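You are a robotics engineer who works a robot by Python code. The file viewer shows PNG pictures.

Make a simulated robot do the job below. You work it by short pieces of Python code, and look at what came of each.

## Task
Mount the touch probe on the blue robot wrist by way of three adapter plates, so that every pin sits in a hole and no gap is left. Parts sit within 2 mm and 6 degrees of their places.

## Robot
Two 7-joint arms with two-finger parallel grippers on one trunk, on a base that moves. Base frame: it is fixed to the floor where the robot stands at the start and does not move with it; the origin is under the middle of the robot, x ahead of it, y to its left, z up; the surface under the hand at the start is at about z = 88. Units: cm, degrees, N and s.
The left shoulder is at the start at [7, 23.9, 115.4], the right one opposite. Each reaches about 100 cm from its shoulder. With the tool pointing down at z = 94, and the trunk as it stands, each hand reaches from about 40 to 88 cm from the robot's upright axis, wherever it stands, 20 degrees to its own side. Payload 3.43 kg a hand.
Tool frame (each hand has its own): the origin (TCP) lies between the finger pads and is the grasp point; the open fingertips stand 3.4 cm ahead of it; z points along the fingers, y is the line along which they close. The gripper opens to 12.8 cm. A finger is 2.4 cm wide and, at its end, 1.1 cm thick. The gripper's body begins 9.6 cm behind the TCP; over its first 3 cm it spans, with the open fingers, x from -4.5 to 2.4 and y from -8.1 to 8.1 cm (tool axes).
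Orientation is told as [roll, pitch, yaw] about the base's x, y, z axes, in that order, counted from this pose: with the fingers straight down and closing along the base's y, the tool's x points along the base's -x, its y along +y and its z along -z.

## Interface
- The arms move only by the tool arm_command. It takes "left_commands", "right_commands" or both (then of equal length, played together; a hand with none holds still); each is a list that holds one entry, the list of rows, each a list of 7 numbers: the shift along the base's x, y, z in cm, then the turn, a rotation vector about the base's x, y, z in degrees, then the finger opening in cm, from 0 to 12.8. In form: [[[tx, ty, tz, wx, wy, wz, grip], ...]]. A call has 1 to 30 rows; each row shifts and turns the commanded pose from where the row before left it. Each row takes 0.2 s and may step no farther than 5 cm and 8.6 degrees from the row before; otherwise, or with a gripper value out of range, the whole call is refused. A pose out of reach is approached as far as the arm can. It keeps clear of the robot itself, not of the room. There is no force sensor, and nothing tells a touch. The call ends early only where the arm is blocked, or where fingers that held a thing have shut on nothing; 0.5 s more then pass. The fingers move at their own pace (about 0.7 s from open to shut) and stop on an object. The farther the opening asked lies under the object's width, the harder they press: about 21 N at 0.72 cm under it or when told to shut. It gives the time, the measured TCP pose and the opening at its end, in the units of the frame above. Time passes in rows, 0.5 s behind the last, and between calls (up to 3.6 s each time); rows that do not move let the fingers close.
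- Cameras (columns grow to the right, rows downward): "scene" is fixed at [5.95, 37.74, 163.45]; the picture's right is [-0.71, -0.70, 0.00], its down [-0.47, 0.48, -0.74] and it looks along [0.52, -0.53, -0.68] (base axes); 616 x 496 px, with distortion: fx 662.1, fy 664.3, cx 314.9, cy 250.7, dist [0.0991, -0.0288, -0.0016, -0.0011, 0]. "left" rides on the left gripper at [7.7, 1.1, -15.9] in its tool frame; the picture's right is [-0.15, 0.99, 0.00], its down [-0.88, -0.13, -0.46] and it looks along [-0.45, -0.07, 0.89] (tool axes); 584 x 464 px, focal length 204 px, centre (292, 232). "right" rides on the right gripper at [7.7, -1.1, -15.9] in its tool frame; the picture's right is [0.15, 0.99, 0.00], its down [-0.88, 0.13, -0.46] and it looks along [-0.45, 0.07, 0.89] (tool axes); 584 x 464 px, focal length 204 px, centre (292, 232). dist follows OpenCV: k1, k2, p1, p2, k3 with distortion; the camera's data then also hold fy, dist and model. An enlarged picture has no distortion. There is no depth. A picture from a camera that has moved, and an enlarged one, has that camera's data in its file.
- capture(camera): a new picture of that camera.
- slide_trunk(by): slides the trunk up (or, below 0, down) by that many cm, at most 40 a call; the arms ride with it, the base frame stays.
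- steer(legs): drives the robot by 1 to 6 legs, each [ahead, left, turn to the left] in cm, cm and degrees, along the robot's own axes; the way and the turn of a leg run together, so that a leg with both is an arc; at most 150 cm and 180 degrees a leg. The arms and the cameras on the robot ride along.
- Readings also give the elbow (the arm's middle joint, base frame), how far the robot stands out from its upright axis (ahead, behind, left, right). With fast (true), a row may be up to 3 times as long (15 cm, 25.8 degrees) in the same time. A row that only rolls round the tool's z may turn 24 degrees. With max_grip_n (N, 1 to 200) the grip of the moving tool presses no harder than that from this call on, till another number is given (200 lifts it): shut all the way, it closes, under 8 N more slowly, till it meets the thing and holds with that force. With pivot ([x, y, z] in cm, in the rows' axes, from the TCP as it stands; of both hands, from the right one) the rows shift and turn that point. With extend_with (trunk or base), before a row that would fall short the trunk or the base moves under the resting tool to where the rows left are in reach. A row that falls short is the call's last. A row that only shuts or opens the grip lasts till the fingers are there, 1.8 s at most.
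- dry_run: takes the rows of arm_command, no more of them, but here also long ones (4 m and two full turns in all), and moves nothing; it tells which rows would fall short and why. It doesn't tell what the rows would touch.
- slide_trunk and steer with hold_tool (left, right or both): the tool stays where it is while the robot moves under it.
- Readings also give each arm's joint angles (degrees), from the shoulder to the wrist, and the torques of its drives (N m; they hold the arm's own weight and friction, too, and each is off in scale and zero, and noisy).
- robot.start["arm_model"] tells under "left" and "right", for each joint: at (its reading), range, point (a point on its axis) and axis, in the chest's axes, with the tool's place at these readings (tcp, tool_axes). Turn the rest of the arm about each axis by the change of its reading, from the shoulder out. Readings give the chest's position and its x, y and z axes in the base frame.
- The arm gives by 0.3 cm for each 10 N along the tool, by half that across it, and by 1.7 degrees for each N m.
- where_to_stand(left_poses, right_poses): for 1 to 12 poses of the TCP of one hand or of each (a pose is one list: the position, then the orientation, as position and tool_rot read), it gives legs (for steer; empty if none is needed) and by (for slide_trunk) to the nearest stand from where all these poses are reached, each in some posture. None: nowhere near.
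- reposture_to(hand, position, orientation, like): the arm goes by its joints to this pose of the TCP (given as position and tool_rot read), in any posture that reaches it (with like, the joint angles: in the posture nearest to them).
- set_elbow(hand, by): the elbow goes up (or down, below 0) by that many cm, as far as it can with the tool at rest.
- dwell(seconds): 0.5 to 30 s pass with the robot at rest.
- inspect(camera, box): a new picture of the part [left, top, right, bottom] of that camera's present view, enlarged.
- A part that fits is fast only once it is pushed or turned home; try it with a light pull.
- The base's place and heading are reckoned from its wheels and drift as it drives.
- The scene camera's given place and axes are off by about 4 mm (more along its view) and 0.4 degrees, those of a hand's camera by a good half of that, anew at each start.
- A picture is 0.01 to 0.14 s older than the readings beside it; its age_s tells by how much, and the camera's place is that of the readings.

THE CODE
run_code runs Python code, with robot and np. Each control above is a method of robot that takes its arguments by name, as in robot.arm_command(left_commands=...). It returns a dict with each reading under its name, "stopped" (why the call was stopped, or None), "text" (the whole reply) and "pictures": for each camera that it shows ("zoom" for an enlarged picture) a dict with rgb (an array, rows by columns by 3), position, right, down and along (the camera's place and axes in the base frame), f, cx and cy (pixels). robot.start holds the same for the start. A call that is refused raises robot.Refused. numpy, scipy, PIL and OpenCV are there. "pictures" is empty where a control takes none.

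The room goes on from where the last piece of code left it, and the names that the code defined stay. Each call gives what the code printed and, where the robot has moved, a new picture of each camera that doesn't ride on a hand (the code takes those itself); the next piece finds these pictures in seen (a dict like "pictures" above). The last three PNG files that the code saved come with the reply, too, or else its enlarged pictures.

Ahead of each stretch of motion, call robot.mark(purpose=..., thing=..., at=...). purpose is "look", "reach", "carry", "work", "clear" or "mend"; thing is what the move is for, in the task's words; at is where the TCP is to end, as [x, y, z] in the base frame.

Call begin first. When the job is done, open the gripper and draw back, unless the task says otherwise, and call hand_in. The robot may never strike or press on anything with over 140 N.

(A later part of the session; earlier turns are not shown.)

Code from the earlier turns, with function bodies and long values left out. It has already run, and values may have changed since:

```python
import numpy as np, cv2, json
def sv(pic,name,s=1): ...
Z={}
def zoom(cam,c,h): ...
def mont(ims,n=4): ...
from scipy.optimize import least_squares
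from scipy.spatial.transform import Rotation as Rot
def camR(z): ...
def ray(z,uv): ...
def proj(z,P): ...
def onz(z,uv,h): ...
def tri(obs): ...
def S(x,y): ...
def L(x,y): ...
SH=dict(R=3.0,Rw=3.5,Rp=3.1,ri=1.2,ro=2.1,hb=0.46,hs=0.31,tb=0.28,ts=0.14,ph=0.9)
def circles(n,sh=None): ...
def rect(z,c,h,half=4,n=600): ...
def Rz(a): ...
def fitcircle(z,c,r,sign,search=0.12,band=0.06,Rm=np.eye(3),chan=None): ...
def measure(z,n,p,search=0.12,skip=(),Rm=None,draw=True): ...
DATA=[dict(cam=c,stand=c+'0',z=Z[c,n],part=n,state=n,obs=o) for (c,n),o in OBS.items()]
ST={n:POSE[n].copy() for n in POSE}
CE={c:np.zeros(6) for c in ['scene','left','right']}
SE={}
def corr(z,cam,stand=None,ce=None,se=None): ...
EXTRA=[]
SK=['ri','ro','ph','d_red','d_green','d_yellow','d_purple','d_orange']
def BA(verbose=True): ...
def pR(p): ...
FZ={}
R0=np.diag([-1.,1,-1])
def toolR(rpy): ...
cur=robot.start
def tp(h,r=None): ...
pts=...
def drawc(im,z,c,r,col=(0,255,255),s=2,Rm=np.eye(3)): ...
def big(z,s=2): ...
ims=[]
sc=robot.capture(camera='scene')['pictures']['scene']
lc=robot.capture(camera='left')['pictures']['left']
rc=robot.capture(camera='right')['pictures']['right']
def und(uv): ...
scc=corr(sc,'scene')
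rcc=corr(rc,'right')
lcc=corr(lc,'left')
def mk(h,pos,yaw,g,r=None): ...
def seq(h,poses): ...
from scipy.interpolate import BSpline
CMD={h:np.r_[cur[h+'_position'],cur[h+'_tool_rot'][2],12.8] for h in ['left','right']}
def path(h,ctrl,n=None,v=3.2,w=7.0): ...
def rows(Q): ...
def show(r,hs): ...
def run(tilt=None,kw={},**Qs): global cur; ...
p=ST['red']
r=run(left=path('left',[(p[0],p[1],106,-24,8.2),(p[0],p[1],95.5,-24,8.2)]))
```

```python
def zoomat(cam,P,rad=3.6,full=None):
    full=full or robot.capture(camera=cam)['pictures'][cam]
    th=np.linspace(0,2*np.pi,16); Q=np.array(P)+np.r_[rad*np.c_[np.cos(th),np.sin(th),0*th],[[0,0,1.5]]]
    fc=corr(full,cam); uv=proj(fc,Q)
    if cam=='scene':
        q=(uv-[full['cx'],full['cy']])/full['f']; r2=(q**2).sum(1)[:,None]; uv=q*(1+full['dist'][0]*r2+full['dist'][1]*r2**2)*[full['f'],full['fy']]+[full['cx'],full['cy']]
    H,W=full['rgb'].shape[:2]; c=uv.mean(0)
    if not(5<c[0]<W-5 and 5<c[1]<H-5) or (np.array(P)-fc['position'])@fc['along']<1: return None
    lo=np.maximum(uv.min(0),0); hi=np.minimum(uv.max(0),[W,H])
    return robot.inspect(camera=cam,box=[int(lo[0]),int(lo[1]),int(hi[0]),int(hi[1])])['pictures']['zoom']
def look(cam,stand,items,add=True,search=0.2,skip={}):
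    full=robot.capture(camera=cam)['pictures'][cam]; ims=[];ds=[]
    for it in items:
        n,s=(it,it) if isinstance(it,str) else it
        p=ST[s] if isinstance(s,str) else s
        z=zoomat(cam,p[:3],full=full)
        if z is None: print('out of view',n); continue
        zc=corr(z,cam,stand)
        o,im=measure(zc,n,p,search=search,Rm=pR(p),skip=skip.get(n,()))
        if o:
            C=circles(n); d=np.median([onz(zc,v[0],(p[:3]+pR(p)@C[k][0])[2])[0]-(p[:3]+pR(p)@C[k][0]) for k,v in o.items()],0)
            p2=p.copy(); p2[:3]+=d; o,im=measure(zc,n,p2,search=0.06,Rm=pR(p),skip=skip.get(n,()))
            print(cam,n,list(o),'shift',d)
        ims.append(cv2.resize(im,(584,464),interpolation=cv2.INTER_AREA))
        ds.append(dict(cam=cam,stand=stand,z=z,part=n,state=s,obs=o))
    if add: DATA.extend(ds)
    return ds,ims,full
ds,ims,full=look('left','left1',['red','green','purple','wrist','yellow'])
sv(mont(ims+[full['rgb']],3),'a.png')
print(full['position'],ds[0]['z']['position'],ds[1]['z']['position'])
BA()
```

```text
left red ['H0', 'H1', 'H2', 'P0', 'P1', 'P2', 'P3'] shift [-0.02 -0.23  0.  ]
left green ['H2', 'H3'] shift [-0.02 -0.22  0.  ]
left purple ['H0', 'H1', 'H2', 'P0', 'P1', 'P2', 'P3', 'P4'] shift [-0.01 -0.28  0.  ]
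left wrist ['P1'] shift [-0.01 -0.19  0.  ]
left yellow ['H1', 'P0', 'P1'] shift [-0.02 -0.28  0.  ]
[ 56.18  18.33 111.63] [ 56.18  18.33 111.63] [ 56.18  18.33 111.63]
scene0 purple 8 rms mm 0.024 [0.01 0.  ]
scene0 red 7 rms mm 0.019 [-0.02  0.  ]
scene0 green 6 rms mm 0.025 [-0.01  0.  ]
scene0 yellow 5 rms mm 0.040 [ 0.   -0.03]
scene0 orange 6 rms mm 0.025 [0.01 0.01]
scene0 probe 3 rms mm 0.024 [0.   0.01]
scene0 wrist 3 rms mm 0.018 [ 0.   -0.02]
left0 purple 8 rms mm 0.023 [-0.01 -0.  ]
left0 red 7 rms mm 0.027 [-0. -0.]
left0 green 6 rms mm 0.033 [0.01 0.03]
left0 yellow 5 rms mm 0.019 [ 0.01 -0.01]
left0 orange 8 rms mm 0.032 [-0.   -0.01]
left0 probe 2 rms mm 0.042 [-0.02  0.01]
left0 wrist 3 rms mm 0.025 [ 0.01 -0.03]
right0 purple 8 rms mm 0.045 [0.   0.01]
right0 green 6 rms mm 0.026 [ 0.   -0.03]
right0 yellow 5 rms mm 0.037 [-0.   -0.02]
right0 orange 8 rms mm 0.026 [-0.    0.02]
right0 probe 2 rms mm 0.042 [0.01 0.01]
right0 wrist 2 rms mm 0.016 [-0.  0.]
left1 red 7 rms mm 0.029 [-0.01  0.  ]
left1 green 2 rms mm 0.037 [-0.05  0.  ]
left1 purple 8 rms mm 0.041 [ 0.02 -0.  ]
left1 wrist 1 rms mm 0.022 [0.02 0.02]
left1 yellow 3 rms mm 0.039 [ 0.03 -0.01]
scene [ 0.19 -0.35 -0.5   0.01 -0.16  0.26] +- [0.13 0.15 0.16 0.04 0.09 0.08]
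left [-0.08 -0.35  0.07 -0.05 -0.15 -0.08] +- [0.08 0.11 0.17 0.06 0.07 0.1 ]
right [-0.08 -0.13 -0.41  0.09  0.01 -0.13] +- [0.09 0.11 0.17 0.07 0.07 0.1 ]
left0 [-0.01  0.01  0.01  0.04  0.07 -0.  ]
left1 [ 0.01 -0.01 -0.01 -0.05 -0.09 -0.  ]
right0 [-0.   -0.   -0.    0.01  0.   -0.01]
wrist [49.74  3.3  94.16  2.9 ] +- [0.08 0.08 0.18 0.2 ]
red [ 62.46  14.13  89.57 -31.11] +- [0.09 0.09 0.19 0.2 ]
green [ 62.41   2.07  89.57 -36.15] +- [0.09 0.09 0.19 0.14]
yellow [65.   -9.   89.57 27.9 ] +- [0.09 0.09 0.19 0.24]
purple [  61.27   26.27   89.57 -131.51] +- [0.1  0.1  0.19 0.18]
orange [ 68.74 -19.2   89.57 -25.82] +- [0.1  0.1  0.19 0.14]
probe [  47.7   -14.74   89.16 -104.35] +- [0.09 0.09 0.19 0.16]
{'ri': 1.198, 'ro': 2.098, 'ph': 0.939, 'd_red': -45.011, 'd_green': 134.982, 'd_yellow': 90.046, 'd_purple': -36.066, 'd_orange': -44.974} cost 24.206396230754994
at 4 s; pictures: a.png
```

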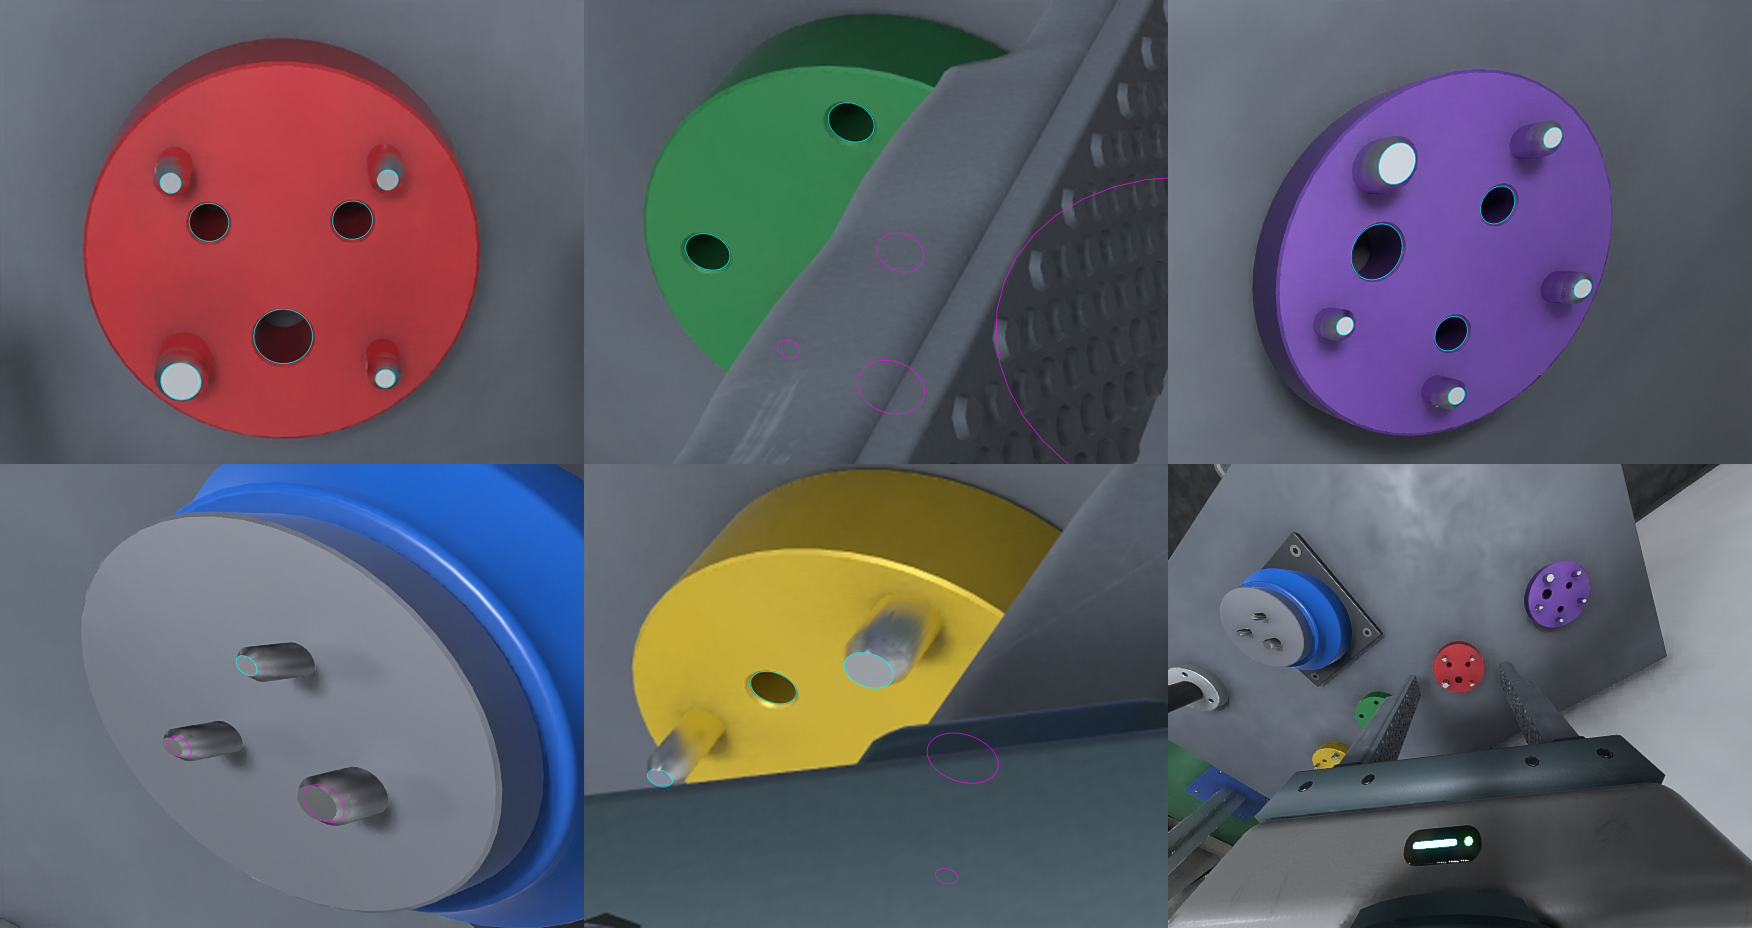

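```python
for h,r_,z in [('left',robot.start,lc),('left',cur,full),('right',robot.start,rc)]:
    p,R=tp(h,r_); print(h,np.round((z['position']-p)@R,3),'\n',np.array2string(camR(z)@R,precision=4))
SH.update(fz=3.4,fy=6.4,fx=1.2); SK+=['fz','fy','fx']
def fing(ce,se,st,sh):
    r=[]
    for k,v in pts.items():
        z=corr(FZ[k],k[0],None,ce,se); p,R=tp(k[0],robot.start)
        for j,uv in enumerate(v):
            d=ray(z,(np.array(uv)+.5)/1.5-.5)[0]@R; o=(z['position']-p)@R
            q=o+d*(sh['fz']-o[2])/d[2]
            r+=list((q[:2]-[sh['fx']*(1,-1)[j],sh['fy']*(-1,1)[k[1]]])/0.06)
    return np.r_[r,(sh['fz']-3.35)/.1,(sh['fy']-6.44)/.05,(sh['ro']-2.1)/0.002]
EXTRA[:]=[fing]
import inspect as _i
SPR=np.array([.04,.04,.04,.1,.1,.1])
def BA(verbose=False):
    stands=sorted({d['stand'] for d in DATA if d['cam']!='scene'}); sts=list(ST)
    x0=np.r_[np.concatenate([CE[c] for c in CE]),np.concatenate([SE.get(s,np.zeros(6)) for s in stands]),np.concatenate([ST[s] for s in sts]),[SH[k] for k in SK]]
    def un(x):
        i=0;ce={};se={};st={}
        for c in CE: ce[c]=x[i:i+6];i+=6
        for s in stands: se[s]=x[i:i+6];i+=6
        for s in sts: st[s]=x[i:i+len(ST[s])];i+=len(ST[s])
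        sh=dict(SH); sh.update(zip(SK,x[i:])); return ce,se,st,sh
    cache={}
    def res(x,rep=False):
        ce,se,st,sh=un(x); r=[]
        for j,d in enumerate(DATA):
            if not d['obs']: continue
            p=st[d['state']]
            key=(j,ce[d['cam']].tobytes(),se.get(d['stand'],x[:0]).tobytes(),p.tobytes(),x[-len(SK):].tobytes())
            if key not in cache:
                z=corr(d['z'],d['cam'],d['stand'],ce,se); C=circles(d['part'],sh)
                P=np.array([C[k][0] for k in d['obs']])@pR(p).T+p[:3]
                cache[key]=(proj(z,P)-np.array([v[0] for v in d['obs'].values()]))*((p[:3]-z['position'])@z['along'])/z['f']
            e=cache[key]
            if rep and (verbose or np.sqrt((e**2).mean())>0.007): print(d['stand'],d['state'],len(e),'rms mm %.3f'%(10*np.sqrt((e**2).mean())),np.round(e.mean(0)*10,2))
            r.append(e.ravel()/0.007)
        for c in ce: r.append(ce[c]/(np.array([.3,.3,.5,.3,.3,.3]) if c=='scene' else np.array([.15,.15,.25,.17,.17,.17])))
        for s in se: r.append(se[s]/SPR)
        r.append(np.array([st[n][2]-st['red'][2] for n in ['green','yellow','purple','orange']])/0.005)
        for fn in EXTRA: r.append(np.atleast_1d(fn(ce,se,st,sh)))
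        return np.concatenate(r)
    f=least_squares(res,x0,loss='soft_l1',f_scale=2,x_scale='jac',max_nfev=60)
    ce,se,st,sh=un(f.x); CE.update(ce);SE.update(se);ST.update(st);SH.update(sh)
    sd=un(np.sqrt(np.diag(np.linalg.pinv(f.jac.T@f.jac))))
    res(f.x,True)
    for c in ce: print(c,ce[c],'+-',sd[0][c])
    for c in se: print(c,np.round(se[c],3))
    for s in st:
        if s not in('purple','orange'): print(s,st[s],'+-',sd[2][s])
    print({k:round(float(sh[k]),3) for k in SK},'cost',f.cost)
BA(); print(fing(CE,SE,ST,SH))
```

```text
left [  7.63   1.2  -16.08] 
 [[-0.1423  0.9898 -0.0012]
 [-0.8815 -0.1273 -0.4548]
 [-0.4503 -0.0637  0.8906]]
left [  7.68   1.13 -15.87] 
 [[-0.1472  0.9891  0.0013]
 [-0.8799 -0.1304 -0.4569]
 [-0.4517 -0.0684  0.8895]]
right [  7.83  -1.07 -16.07] 
 [[ 0.1474  0.9891 -0.0002]
 [-0.8813  0.1313 -0.4539]
 [-0.4489  0.0671  0.891 ]]
scene [ 0.06 -0.3  -0.39 -0.01 -0.19  0.2 ] +- [0.1  0.1  0.13 0.03 0.07 0.06]
left [-0.03 -0.28  0.23 -0.03 -0.12 -0.15] +- [0.04 0.05 0.13 0.07 0.08 0.09]
right [-0.1  -0.07 -0.28  0.11  0.04 -0.17] +- [0.04 0.06 0.13 0.09 0.09 0.1 ]
left0 [-0.03  0.01  0.01  0.06  0.06  0.01]
left1 [ 0.04 -0.01 -0.01 -0.04 -0.14 -0.  ]
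right0 [-0.   -0.02  0.    0.01  0.01 -0.02]
wrist [49.89  3.3  94.03  2.83] +- [0.06 0.04 0.13 0.14]
red [ 62.63  14.12  89.45 -31.18] +- [0.06 0.05 0.13 0.15]
green [ 62.57   2.05  89.45 -36.21] +- [0.06 0.05 0.13 0.1 ]
yellow [65.14 -9.03 89.45 27.82] +- [0.06 0.05 0.13 0.17]
probe [  47.83  -14.75   89.02 -104.42] +- [0.07 0.04 0.13 0.12]
{'ri': 1.199, 'ro': 2.099, 'ph': 0.939, 'd_red': -45.01, 'd_green': 134.986, 'd_yellow': 90.068, 'd_purple': -36.064, 'd_orange': -44.973, 'fz': 3.33, 'fy': 6.452, 'fx': 1.167} cost 32.46352902109283
[-0.83 -0.21 -0.86 -0.33  0.32  0.41  1.02  0.41  0.07  0.1  -0.63  0.48  0.37 -0.31  0.48 -0.18 -0.2   0.23 -0.25]
at 4 s; pictures: none, as the robot has not moved
```

```python
def nomcam(h):
    a=np.radians(8.45 if h=='left' else -8.45); t=np.radians(27.1)
    u=np.array([np.cos(a),np.sin(a),0]); ez=np.array([0,0,1.])
    return dict(position=7.79*u-15.9*ez,right=np.array([-np.sin(a),np.cos(a),0]),down=-np.cos(t)*u-np.sin(t)*ez,along=-np.sin(t)*u+np.cos(t)*ez)
def fing(ce,se,st,sh):
    r=[]
    for k,v in pts.items():
        z=dict(FZ[k]); z.update(nomcam(k[0])); z=corr(z,k[0],None,ce,se)
        for j,uv in enumerate(v):
            q=onz(z,(np.array(uv)+.5)/1.5-.5,sh['fz'])[0]
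            r+=list((q[:2]-[sh['fx']*(1,-1)[j],sh['fy']*(-1,1)[k[1]]])/0.05)
    return np.r_[r,(sh['fz']-3.35)/.1,(sh['fy']-6.44)/.05,(sh['ro']-2.1)/0.002]
EXTRA[:]=[fing]; SPR=np.array([.07,.07,.07,.15,.15,.15])
BA(); print(fing(CE,SE,ST,SH))
def tcp_from_cam(zc,h):
    c=corr(nomcam(h),h); R=camR(zc).T@camR(c); p=zc['position']-R@c['position']; return p,R
def rpy(R): return Rot.from_matrix(R@R0).as_euler('xyz',degrees=True)
for z,h,s in [(lc,'left','left0'),(rc,'right','right0'),(full,'left','left1')]:
    p,R=tcp_from_cam(corr(z,h,s),h); print(s,p,rpy(R))
```

```text
scene [-0.07 -0.3  -0.47 -0.02 -0.23  0.13] +- [0.12 0.1  0.13 0.03 0.08 0.07]
left [ 0.08 -0.19  0.21  0.01 -0.12 -0.19] +- [0.04 0.05 0.14 0.09 0.09 0.1 ]
right [-0.   -0.11 -0.34  0.03  0.03 -0.2 ] +- [0.05 0.06 0.14 0.11 0.11 0.11]
left0 [-0.06 -0.01 -0.    0.03  0.09 -0.03]
left1 [ 0.03 -0.06 -0.03 -0.07 -0.11 -0.04]
right0 [-0.01  0.03  0.03  0.13  0.04 -0.07]
wrist [49.93  3.37 94.07  2.76] +- [0.07 0.05 0.14 0.15]
red [ 62.7   14.18  89.49 -31.26] +- [0.07 0.06 0.14 0.15]
green [ 62.62   2.11  89.49 -36.29] +- [0.07 0.06 0.14 0.11]
yellow [65.18 -8.97 89.49 27.73] +- [0.08 0.06 0.14 0.18]
probe [  47.85  -14.68   89.06 -104.5 ] +- [0.08 0.06 0.14 0.13]
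{'ri': 1.2, 'ro': 2.1, 'ph': 0.939, 'd_red': -45.01, 'd_green': 134.987, 'd_yellow': 90.076, 'd_purple': -36.064, 'd_orange': -44.973, 'fz': 3.343, 'fy': 6.422, 'fx': 1.16} cost 31.29610091898688
[-0.1  -0.25 -0.2  -0.67  0.01  0.39  0.81  0.16 -0.08  0.27 -0.92  0.67  0.03 -0.51  0.16 -0.39 -0.07 -0.37  0.09]
left0 [ 57.59  17.82 121.44] [0.   0.01 0.11]
right0 [ 41.47 -15.28 125.64] [ 0.01 -0.02 -0.05]
left1 [62.73 14.21 95.73] [ -0.16  -0.02 -23.6 ]
at 4 s; pictures: none, as the robot has not moved
```

```python
def hold(Q,g,n=1):
    q=Q[-1].copy(); q[4]=g; return np.vstack([Q]+[q]*n)
c=CMD['left']+[-0.03,-0.03,-4.08,0,0]; c[4]=7.4
robot.mark(purpose='reach',thing='red adapter plate',at=[62.7,14.18,91.65])
r=run(left=hold(path('left',[c],n=5),0))
ds,ims,full=look('left','left2',['red','purple','green','wrist'],add=False)
ds2,ims2,_=look('scene','scene0',['red'],add=False)
sv(mont(ims+ims2+[full['rgb']],3),'a.png')
```

```text
t 5.9 stopped None chest [0.48, -0.03, 115.49] [0.21, -0.0, -0.0]
left [62.64, 14.2, 91.6] [-0.1, 0.0, -24.2] gap 5.74 cmd [ 62.71  14.19  91.42 -24.     0.  ] 
  j [95.5, 31.1, -98.0, 96.9, -86.0, 84.2, -138.8] tq [22.91, 0.85, 10.1, -1.75, -0.21, 0.09, 0.0] elb [45.27, 43.5, 118.79]
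left red ['H0', 'H1', 'H2', 'P0', 'P1', 'P2', 'P3'] shift [ 0.06 -0.18  0.  ]
left purple ['H0', 'H1', 'H2', 'P0', 'P1', 'P2', 'P3', 'P4'] shift [ 0.02 -0.2   0.  ]
left green ['H2', 'H3', 'P0', 'P1'] shift [ 0.02 -0.18  0.  ]
left wrist ['P1', 'P2'] shift [ 0.09 -0.06  0.  ]
scene red ['H0', 'H1', 'H2', 'P0', 'P1', 'P2', 'P3'] shift [ 0.04 -0.01  0.  ]
at 6 s; pictures: scene, a.png
```

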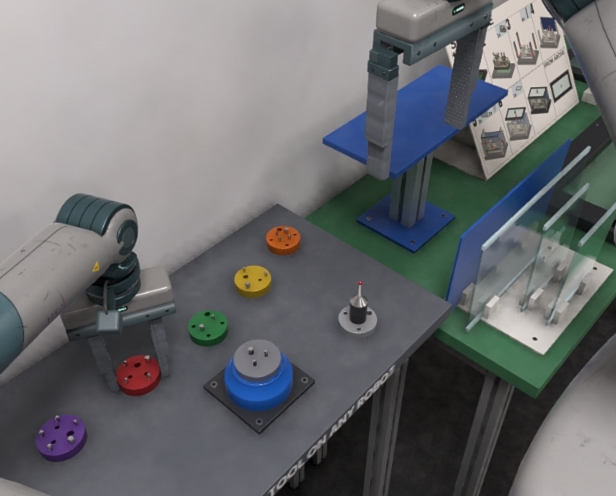

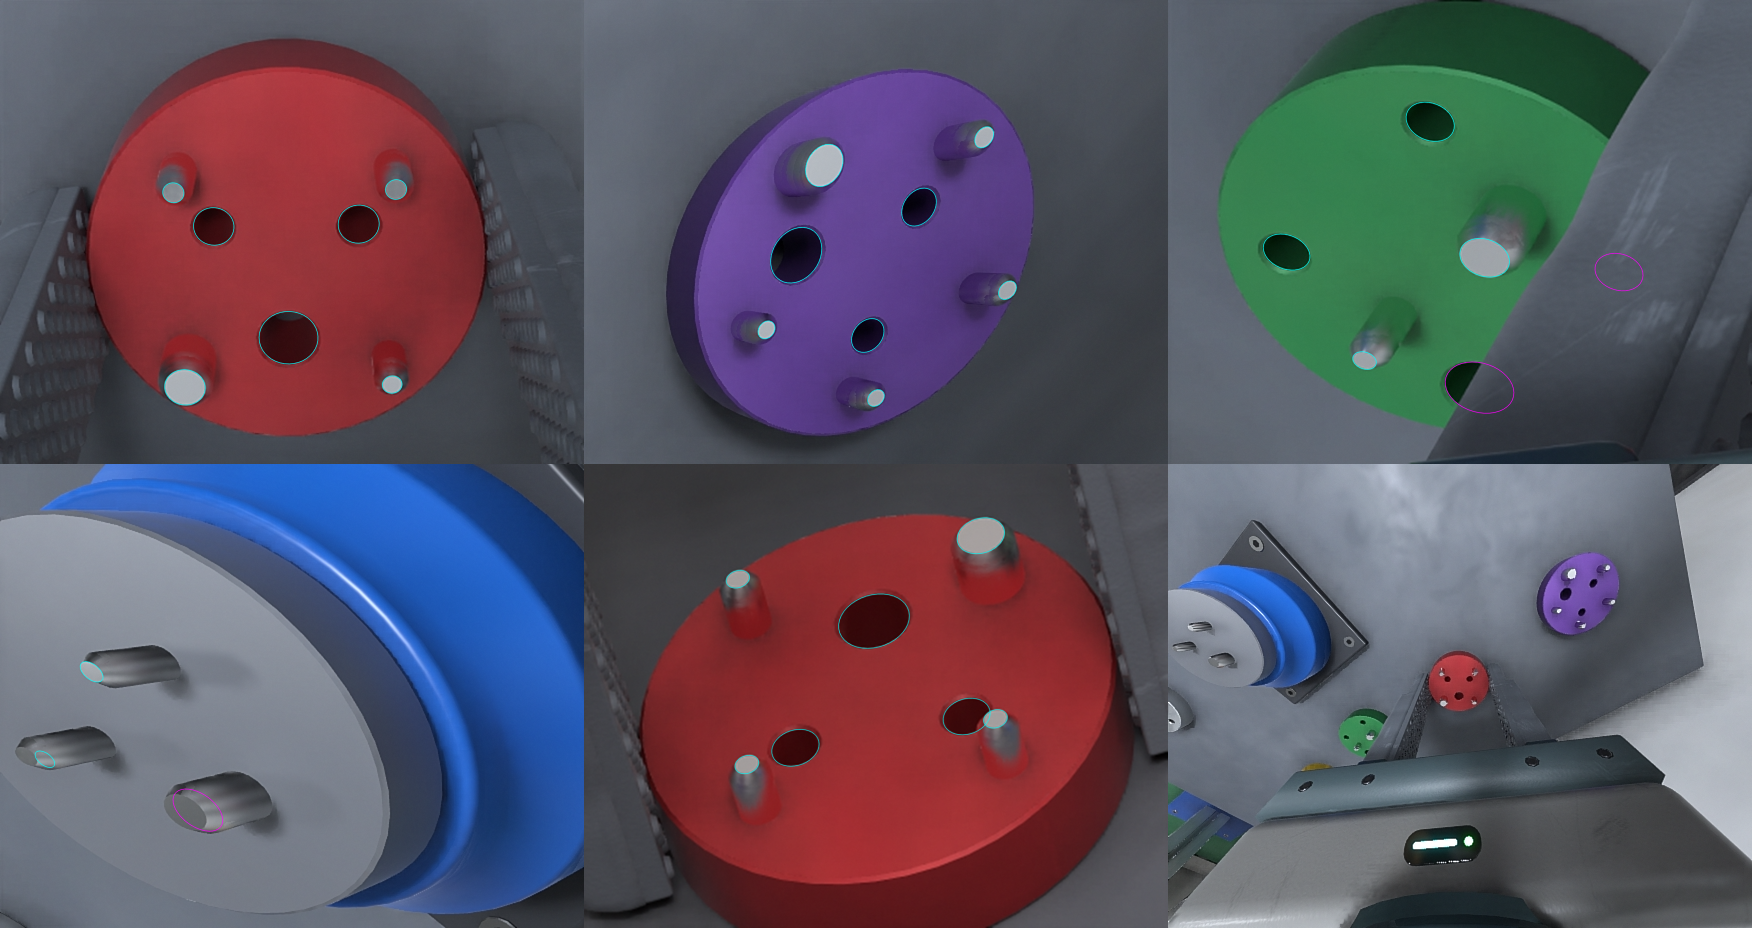

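```python
def solve(ds,n,p0,tilt_sd=1.0):
    """pose of moving part n (x,y,z,yaw,tx,ty) and the hand cameras' stand errors, world frozen"""
    stands=sorted({d['stand'] for d in ds if d['cam']!='scene'})
    p0=np.r_[p0,0,0][:6]
    def res(x,rep=False):
        se={s:x[6+6*i:12+6*i] for i,s in enumerate(stands)}; r=[]
        for d in ds:
            if not d['obs']: continue
            p=x[:6] if d['part']==n else ST[d['state']]
            z=corr(d['z'],d['cam'],d['stand'],CE,se); C=circles(d['part'])
            P=np.array([C[k][0] for k in d['obs']])@pR(p).T+p[:3]
            e=(proj(z,P)-np.array([v[0] for v in d['obs'].values()]))*((p[:3]-z['position'])@z['along'])/z['f']
            if rep: print('  ',d['stand'],d['part'],len(e),'err mm',np.round(10*np.linalg.norm(e,axis=1),2))
            r.append(e.ravel()/0.005)
        for s in se: r.append(se[s]/SPR)
        r.append(x[4:6]/tilt_sd); r.append((x[:4]-p0[:4])/[2,2,2,10])
        return np.concatenate(r)
    f=least_squares(res,np.r_[p0,np.zeros(6*len(stands))],loss='soft_l1',f_scale=1,x_scale='jac')
    f=least_squares(res,f.x,loss='cauchy',f_scale=2,x_scale='jac')
    res(f.x,True); sd=np.sqrt(np.diag(np.linalg.pinv(f.jac.T@f.jac)))
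    print(n,np.array2string(f.x[:6],precision=3),'+-',np.array2string(sd[:6],precision=3))
    tc={}
    for i,s in enumerate(stands):
        SE[s]=f.x[6+6*i:12+6*i]; d=[d for d in ds if d['stand']==s][0]
        p,R=tcp_from_cam(corr(d['z'],d['cam'],s),d['cam']); tc[d['cam']]=(p,R)
        print(s,SE[s],'tcp',p,rpy(R),'part in tool',(f.x[:3]-p)@R,Rot.from_matrix((R@R0).T@pR(f.x[:6])).as_euler('zyx',degrees=True))
    return f.x[:6],tc
ds[3]['obs'].pop('P1',None) if False else None
pr,tc=solve(ds+ds2,'red',ST['red'])
```

```text
left2 red 7 err mm [0.03 0.1  0.07 0.04 0.04 0.02 0.02]
   left2 purple 8 err mm [0.07 0.05 0.04 0.03 0.02 0.03 0.04 0.02]
   left2 green 4 err mm [0.05 0.05 0.02 0.03]
   left2 wrist 2 err mm [0.08 2.96]
   scene0 red 7 err mm [0.   0.03 0.04 0.03 0.02 0.01 0.02]
red [ 62.74   14.17   89.489 -31.758   0.162   0.077] +- [0.006 0.003 0.009 0.054 0.109 0.106]
left2 [ 0.07 -0.06 -0.07 -0.09 -0.17 -0.  ] tcp [62.7  14.21 91.7 ] [ -0.05   0.08 -24.09] part in tool [-0.06 -0.01  2.21] [-7.67  0.06  0.17]
at 6 s; pictures: none, as the robot has not moved
```

```python
TH={'red':1.56,'green':1.56,'yellow':1.56,'probe':1.13}
def goal(h,pr,tc,tgt):
    """commanded pose that brings the held part from pr to tgt (x,y,z,yaw)"""
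    p,R=tc[h]; dy=(tgt[3]-pr[3]+180)%360-180
    p2=np.array(tgt[:3])+Rz(dy)@(p-pr[:3]); return CMD[h]+np.r_[p2-p,dy,0]
W=ST['wrist']
tgt=np.r_[W[:2],W[2]+0.94+0.35+TH['red'],W[3]]
g=goal('left',pr,tc,tgt); c=CMD['left']
Q=path('left',[(c[0],c[1],g[2]+3,c[3]+5,0),(g[0],g[1],g[2]+3.5,g[3],0),g],v=2.8)
print(np.c_[Q,np.linalg.norm(Q[:,:2]-W[:2],axis=1),Q[:,2]+.28-2.21-1.56])
robot.mark(purpose='carry',thing='red adapter plate',at=[float(g[0]),float(g[1]),97.8])
r=run(left=Q)
ds,ims,full=look('left','left3',[('red',tgt),'probe','green','yellow','purple','orange'],add=False,search=0.3)
ds2,ims2,_=look('scene','scene0',[('red',tgt),'probe'],add=False,search=0.3)
sv(mont(ims+ims2+[full['rgb']],3),'a.png')
pr,tc=solve(ds+ds2,'red',tgt); print('target',tgt)
```

```text
[[ 62.71  14.19  91.42 -24.     0.    16.74  87.93]
 [ 62.71  14.19  91.93 -23.75   0.    16.74  88.44]
 [ 62.65  14.15  93.28 -22.98   0.    16.67  89.79]
 [ 62.41  13.94  95.45 -21.39   0.    16.35  91.96]
 [ 61.8   13.42  97.85 -18.83   0.    15.55  94.36]
 [ 60.7   12.49  99.92 -15.33   0.    14.1   96.43]
 [ 59.11  11.15 101.34 -11.01   0.    12.02  97.85]
 [ 57.24   9.58 102.01  -6.44   0.     9.59  98.52]
 [ 55.31   7.94 102.12  -1.96   0.     7.06  98.63]
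 [ 53.38   6.31 101.98   2.49   0.     4.53  98.49]
 [ 51.49   4.72 101.42   6.82   0.     2.06  97.93]
 [ 50.24   3.66 100.28   9.72   0.     0.42  96.79]
 [ 49.91   3.38  99.19  10.48   0.     0.03  95.7 ]
 [ 49.89   3.36  98.85  10.52   0.     0.04  95.36]]
t 9.0 stopped None chest [0.46, -0.08, 115.47] [0.21, -0.0, -0.0]
left [49.86, 3.26, 99.13] [0.0, 0.0, 10.7] gap 5.74 cmd [49.89  3.36 98.85 10.52  0.  ] 
  j [105.3, 21.9, -96.3, 114.2, -77.5, 83.8, -78.5] tq [20.96, -0.02, 9.79, -2.42, -0.3, 0.0, 0.0] elb [46.39, 37.04, 125.68]
left red ['H0', 'H1', 'H2', 'P0', 'P1', 'P2', 'P3'] shift [ 0.14 -0.01  0.  ]
left probe ['H1', 'H2'] shift [0.14 0.07 0.  ]
left green ['H0', 'H1', 'H2', 'H3', 'P0', 'P1'] shift [0.15 0.04 0.  ]
left yellow ['P1'] shift [0.13 0.05 0.  ]
left purple ['H0', 'P0'] shift [0.17 0.07 0.  ]
left orange ['H2', 'H3', 'P3'] shift [0.12 0.07 0.  ]
scene red ['H0', 'H1', 'H2', 'P0', 'P2', 'P3'] shift [-0.01 -0.04  0.  ]
scene probe ['H0', 'H1', 'H2'] shift [-0.02  0.01  0.  ]
   left3 red 7 err mm [0.03 0.15 0.11 0.09 0.05 0.03 0.05]
   left3 probe 2 err mm [0.05 0.06]
   left3 green 6 err mm [0.02 0.01 0.05 0.03 0.02 0.04]
   left3 yellow 1 err mm [0.06]
   left3 purple 2 err mm [0.04 0.02]
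   left3 orange 3 err mm [0.01 0.03 0.02]
   scene0 red 6 err mm [0.02 0.01 0.01 0.02 0.02 0.16]
   scene0 probe 3 err mm [0.17 0.13 0.16]
red [49.938  3.323 96.902  3.06   0.208 -0.032] +- [0.005 0.004 0.008 0.056 0.135 0.121]
left3 [-0.01 -0.13 -0.08 -0.03  0.07  0.04] tcp [49.87  3.32 99.13] [-0.03 -0.01 10.75] part in tool [-0.06 -0.01  2.22] [-7.69 -0.06  0.23]
target [49.93  3.37 96.92  2.76]
at 9 s; pictures: scene, a.png
```

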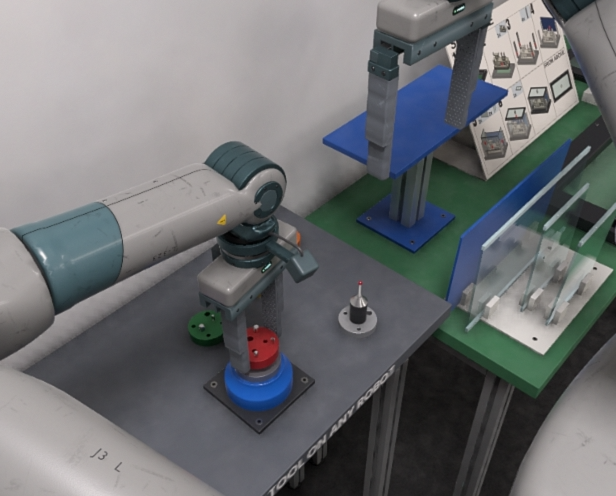

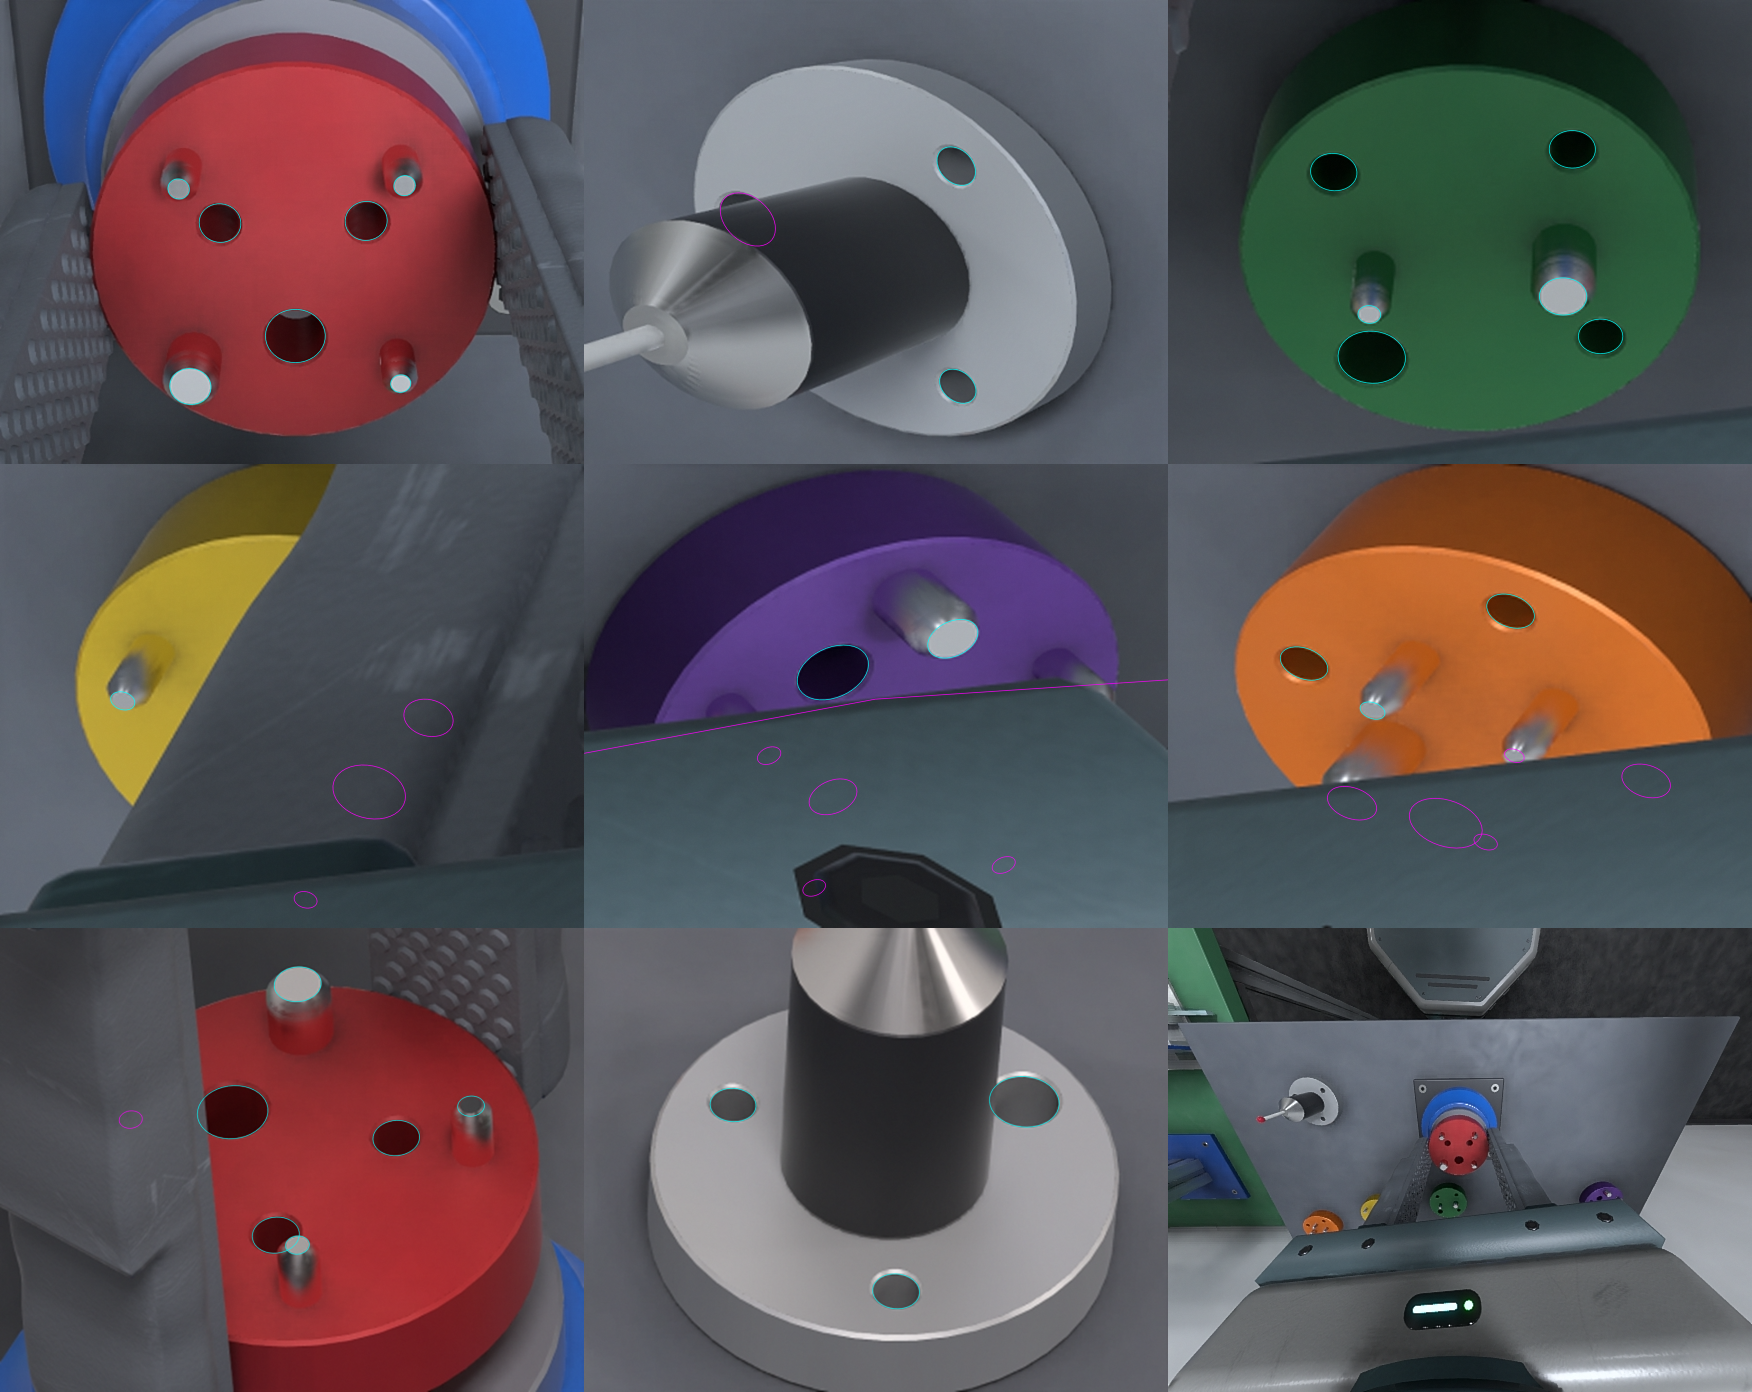

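```python
tgt=np.r_[W[:2],W[2]+TH['red'],W[3]]
g=goal('left',pr,tc,tgt+[0,0,-0.2,0])
robot.mark(purpose='work',thing='red adapter plate',at=[float(g[0]),float(g[1]),97.8])
r=run(left=path('left',[g],n=7))
ds,ims,full=look('left','left4',[('red',tgt),'probe','green','yellow','purple','orange'],add=False,search=0.3)
ds2,ims2,_=look('scene','scene0',[('red',tgt)],add=False,search=0.3)
pr,tc=solve(ds+ds2,'red',tgt); print('target',tgt)
z1=zoomat('scene',W[:3]+[0,0,.7],4.3); z2=zoomat('left',W[:3]+[0,0,.7],4.3)
sv(np.hstack([z1['rgb'][:464],z2['rgb']]),'a.png',1.5)
```

```text
t 10.5 stopped None chest [0.42, -0.08, 115.48] [0.21, -0.0, -0.0]
left [49.89, 3.4, 97.85] [-0.1, 0.0, 10.6] gap 5.74 cmd [49.89  3.41 97.39 10.21  0.  ] 
  j [104.1, 22.0, -96.9, 114.6, -79.0, 83.1, -78.2] tq [20.22, 0.24, 8.15, -2.11, -0.33, 0.26, -0.04] elb [46.98, 37.07, 124.95]
left red ['H0', 'H1', 'H2', 'P0', 'P1', 'P2', 'P3'] shift [ 0.05 -0.05  0.  ]
left probe ['H1', 'H2'] shift [ 0.02 -0.04  0.  ]
left green ['H0', 'H1', 'H2', 'H3', 'P0', 'P1'] shift [ 0.07 -0.06  0.  ]
left yellow ['P1'] shift [ 0.05 -0.07  0.  ]
left orange ['H2', 'H3'] shift [ 0.03 -0.08  0.  ]
scene red ['H0', 'H1', 'H2', 'P0', 'P2'] shift [-0.01 -0.02  0.  ]
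   left4 red 7 err mm [0.05 0.08 0.14 0.12 0.14 0.06 0.04]
   left4 probe 2 err mm [0.07 0.09]
   left4 green 6 err mm [0.01 0.01 0.03 0.02 0.02 0.03]
   left4 yellow 1 err mm [0.04]
   left4 orange 2 err mm [0.05 0.04]
   scene0 red 5 err mm [0.02 0.03 0.05 0.05 0.04]
red [49.91   3.358 95.652  2.986 -0.115  0.154] +- [0.006 0.004 0.009 0.061 0.158 0.143]
left4 [ 0.03 -0.06 -0.01  0.   -0.04  0.09] tcp [49.85  3.37 97.88] [-0.15  0.   10.67] part in tool [-0.06 -0.01  2.23] [-7.68  0.17  0.07]
target [49.93  3.37 95.63  2.76]
at 10 s; pictures: scene, a.png
```

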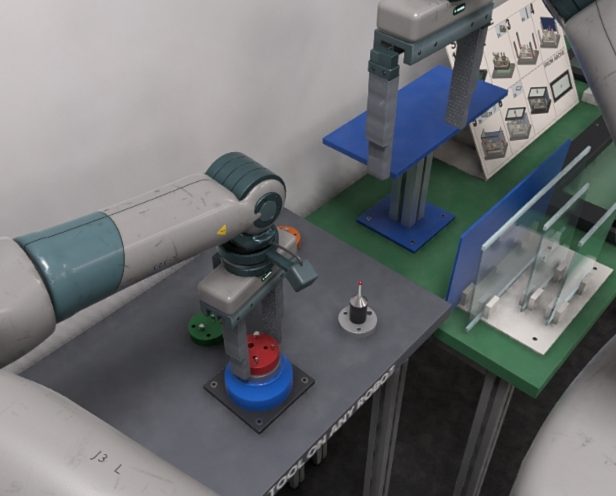

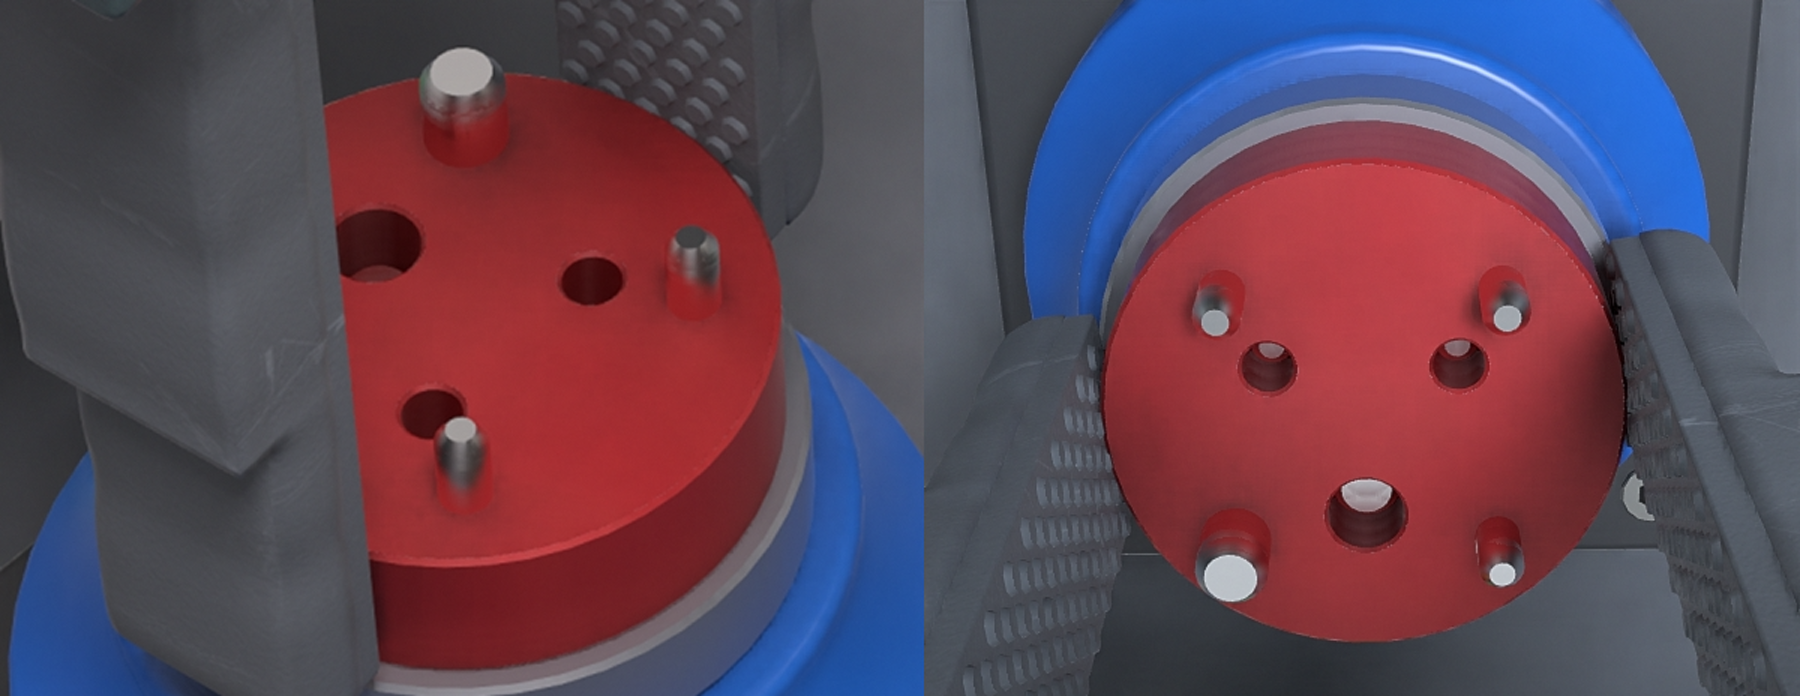

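```python
TH={'red':1.59,'green':1.59,'yellow':1.59,'probe':1.17}
ST['red_on']=pr[:4].copy()
c=CMD['left'].copy(); G=ST['green']
robot.mark(purpose='clear',thing='red adapter plate',at=[49.9,3.4,97.9])
r=run(left=hold(c[None],7.8))
robot.mark(purpose='reach',thing='green adapter plate',at=[float(G[0]),float(G[1]),91.7])
Q=path('left',[(c[0],c[1],103,c[3],7.8),(G[0],G[1],102.5,0,7.8),(G[0],G[1],91.42,0,7.8)],v=2.8)
r=run(left=hold(Q,0))
ds,ims,full=look('left','left5',['green','yellow','purple','orange','probe'],add=False,search=0.3)
ds2,ims2,_=look('scene','scene0',['green'],add=False)
pr,tc=solve(ds+ds2,'green',G)
ds3,ims3,_=look('left','left5',[('red','red_on')],add=False); ds4,ims4,_=look('scene','scene0',[('red','red_on')],add=False); ds5,ims5,_=look('right','right5',[('red','red_on'),'probe','orange','yellow'],add=False)
pon,_=solve(ds[1:]+ds3+ds4+ds5,'red',ST['red_on'],tilt_sd=0.3)
sv(mont(ims[:2]+ims2+ims3+ims4+ims5[:1]+[full['rgb']],4),'a.png')
```

```text
t 11.0 stopped None chest [0.48, -0.08, 115.46] [0.21, -0.0, -0.0]
left [49.92, 3.35, 97.63] [-0.2, 0.2, 10.1] gap 7.84 cmd [49.89  3.41 97.39 10.21  7.8 ] 
  j [103.9, 22.1, -97.0, 114.6, -79.1, 83.1, -78.8] tq [21.77, 0.25, 9.52, -1.93, -0.19, 0.09, 0.06] elb [46.88, 37.06, 124.97]
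t 14.7 stopped None chest [0.42, -0.19, 115.38] [0.21, -0.0, -0.0]
left [62.52, 2.1, 91.8] [0.0, 0.0, 0.3] gap 5.71 cmd [62.62  2.11 91.42  0.    0.  ] 
  j [96.2, 16.5, -99.1, 89.8, -84.2, 82.6, -107.3] tq [24.21, 0.48, 9.97, -1.72, -0.27, 0.07, 0.0] elb [48.74, 33.13, 119.5]
left green ['H0', 'H1', 'H2', 'H3', 'P0', 'P1'] shift [-0.   -0.14  0.  ]
left yellow ['H0', 'H1', 'P0', 'P1', 'P2'] shift [-0.07 -0.04  0.  ]
left purple ['H0', 'H1', 'P1', 'P2'] shift [-0.02 -0.24  0.  ]
left orange ['H0', 'H1', 'H2', 'H3', 'P0', 'P1', 'P2', 'P3'] shift [-0.09  0.01  0.  ]
left probe ['H1', 'H2'] shift [0.03 0.02 0.  ]
scene green ['H0', 'H2', 'H3', 'P0', 'P1'] shift [ 0.04 -0.03  0.  ]
   left5 green 6 err mm [0.01 0.05 0.14 0.09 0.03 0.04]
   left5 yellow 5 err mm [0.03 0.02 0.02 0.05 0.06]
   left5 purple 4 err mm [0.02 0.02 0.02 0.02]
   left5 orange 8 err mm [0.05 0.05 0.02 0.02 0.03 0.04 0.03 0.04]
   left5 probe 2 err mm [0.05 0.05]
   scene0 green 5 err mm [0.03 0.01 0.03 0.02 0.03]
green [ 62.672   2.07   89.469 -36.304   0.041   0.066] +- [0.006 0.004 0.01  0.068 0.121 0.122]
left5 [ 0.1   0.05 -0.1  -0.06 -0.01  0.04] tcp [62.57  2.08 91.71] [ 0.02 -0.03  0.36] part in tool [-0.1  -0.01  2.24] [-36.66   0.09   0.03]
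out of view red
scene red ['H0', 'H1', 'H2', 'P0', 'P1', 'P2', 'P3'] shift [ 0.01 -0.    0.  ]
right red ['H1', 'P2', 'P3'] shift [-0.    0.17  0.  ]
right probe ['H0', 'H2'] shift [-0.04  0.13  0.  ]
right orange ['H0', 'H1', 'H2', 'H3', 'P0', 'P1', 'P2', 'P3'] shift [-0.03  0.12  0.  ]
right yellow ['H0', 'H1', 'P0', 'P1', 'P2'] shift [-0.03  0.12  0.  ]
   left5 yellow 5 err mm [0.03 0.02 0.03 0.06 0.07]
   left5 purple 4 err mm [0.02 0.01 0.01 0.02]
   left5 orange 8 err mm [0.04 0.05 0.02 0.02 0.03 0.03 0.03 0.04]
   left5 probe 2 err mm [0.04 0.04]
   scene0 red 7 err mm [0.01 0.01 0.02 0.02 0.01 0.02 0.02]
   right5 red 3 err mm [0.02 0.03 0.05]
   right5 probe 2 err mm [0.03 0.06]
   right5 orange 8 err mm [0.04 0.03 0.08 0.02 0.05 0.01 0.02 0.02]
   right5 yellow 5 err mm [0.03 0.03 0.07 0.06 0.04]
red [49.912  3.362 95.664  2.902  0.081  0.126] +- [0.005 0.004 0.007 0.069 0.104 0.113]
left5 [ 0.1   0.05 -0.1  -0.06 -0.01  0.04] tcp [62.57  2.08 91.71] [ 0.02 -0.03  0.36] part in tool [12.64  1.36 -3.96] [2.54 0.15 0.06]
right5 [-0.13 -0.11  0.06  0.12 -0.    0.02] tcp [ 41.43 -15.39 125.62] [ 0.06 -0.01 -0.04] part in tool [-8.46 18.72 29.98] [2.94 0.13 0.02]
at 15 s; pictures: scene
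```

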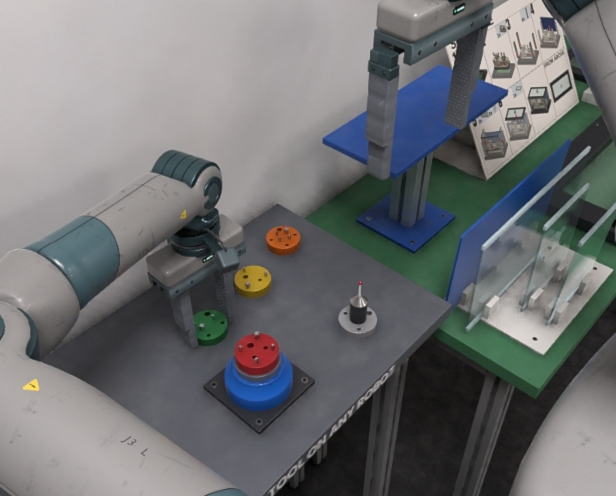

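```python
ST['red_on']=pon[:4].copy(); B=ST['red_on']
tgt=np.r_[(B[:2]+W[:2])/2,B[2]+0.94+0.35+TH['green'],B[3]-45]
g=goal('left',pr,tc,tgt); c=CMD['left']
Q=path('left',[(c[0],c[1],g[2]+3,c[3],0),(g[0],g[1],g[2]+3.5,g[3],0),g],v=2.8)
print(np.c_[np.linalg.norm(Q[:,:2]-W[:2],axis=1),Q[:,2]+.28-2.21-1.56].T)
robot.mark(purpose='carry',thing='green adapter plate',at=[float(g[0]),float(g[1]),99.5])
r=run(left=Q)
ds,ims,full=look('left','left6',[('green',tgt),'probe','yellow','purple','orange'],add=False,search=0.3)
ds2,ims2,_=look('scene','scene0',[('green',tgt)],add=False,search=0.3)
sv(mont(ims+ims2,3),'g1.png')
pr,tc=solve(ds+ds2,'green',tgt); print('target',tgt)
```

```text
[[ 12.75  12.74  12.7   12.51  12.03  11.11   9.49   7.12   4.51   1.95   0.32   0.07   0.08]
 [ 87.93  88.45  89.85  92.1   94.67  97.11  99.14 100.18 100.24  99.75  98.5   97.35  97.01]]
t 17.6 stopped None chest [0.4, -0.17, 115.39] [0.21, -0.0, -0.0]
left [49.85, 3.46, 100.83] [-0.1, 0.4, -5.6] gap 5.71 cmd [ 49.87   3.42 100.5   -5.79   0.  ] 
  j [105.4, 22.2, -93.9, 113.6, -76.0, 86.2, -95.1] tq [21.42, 0.67, 9.91, -2.1, -0.26, -0.04, 0.09] elb [46.49, 37.03, 126.02]
left green ['H0', 'H1', 'H2', 'H3', 'P0', 'P1'] shift [ 0.03 -0.05  0.  ]
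left probe ['H1', 'H2'] shift [-0.07 -0.15  0.  ]
left yellow ['P0'] shift [-0.02 -0.19  0.  ]
left purple ['H0', 'H1', 'H2', 'P0', 'P1', 'P2', 'P3', 'P4'] shift [ 0.03 -0.18  0.  ]
scene green ['H0', 'H2', 'H3', 'P0', 'P1'] shift [0.06 0.03 0.  ]
   left6 green 6 err mm [0.03 0.02 0.1  0.06 0.07 0.11]
   left6 probe 2 err mm [0.04 0.04]
   left6 yellow 1 err mm [0.04]
   left6 purple 8 err mm [0.03 0.02 0.01 0.02 0.02 0.02 0.01 0.02]
   scene0 green 5 err mm [0.02 0.02 0.02 0.   0.01]
green [ 49.934   3.433  98.606 -42.066   0.121   0.386] +- [0.011 0.009 0.016 0.061 0.117 0.142]
left6 [ 0.05 -0.    0.02 -0.02 -0.18  0.11] tcp [ 49.85   3.45 100.85] [ 0.    0.4  -5.39] part in tool [-0.1  -0.01  2.24] [-36.68  -0.     0.08]
target [ 49.92   3.37  98.54 -42.1 ]
at 18 s; pictures: scene, g1.png
```

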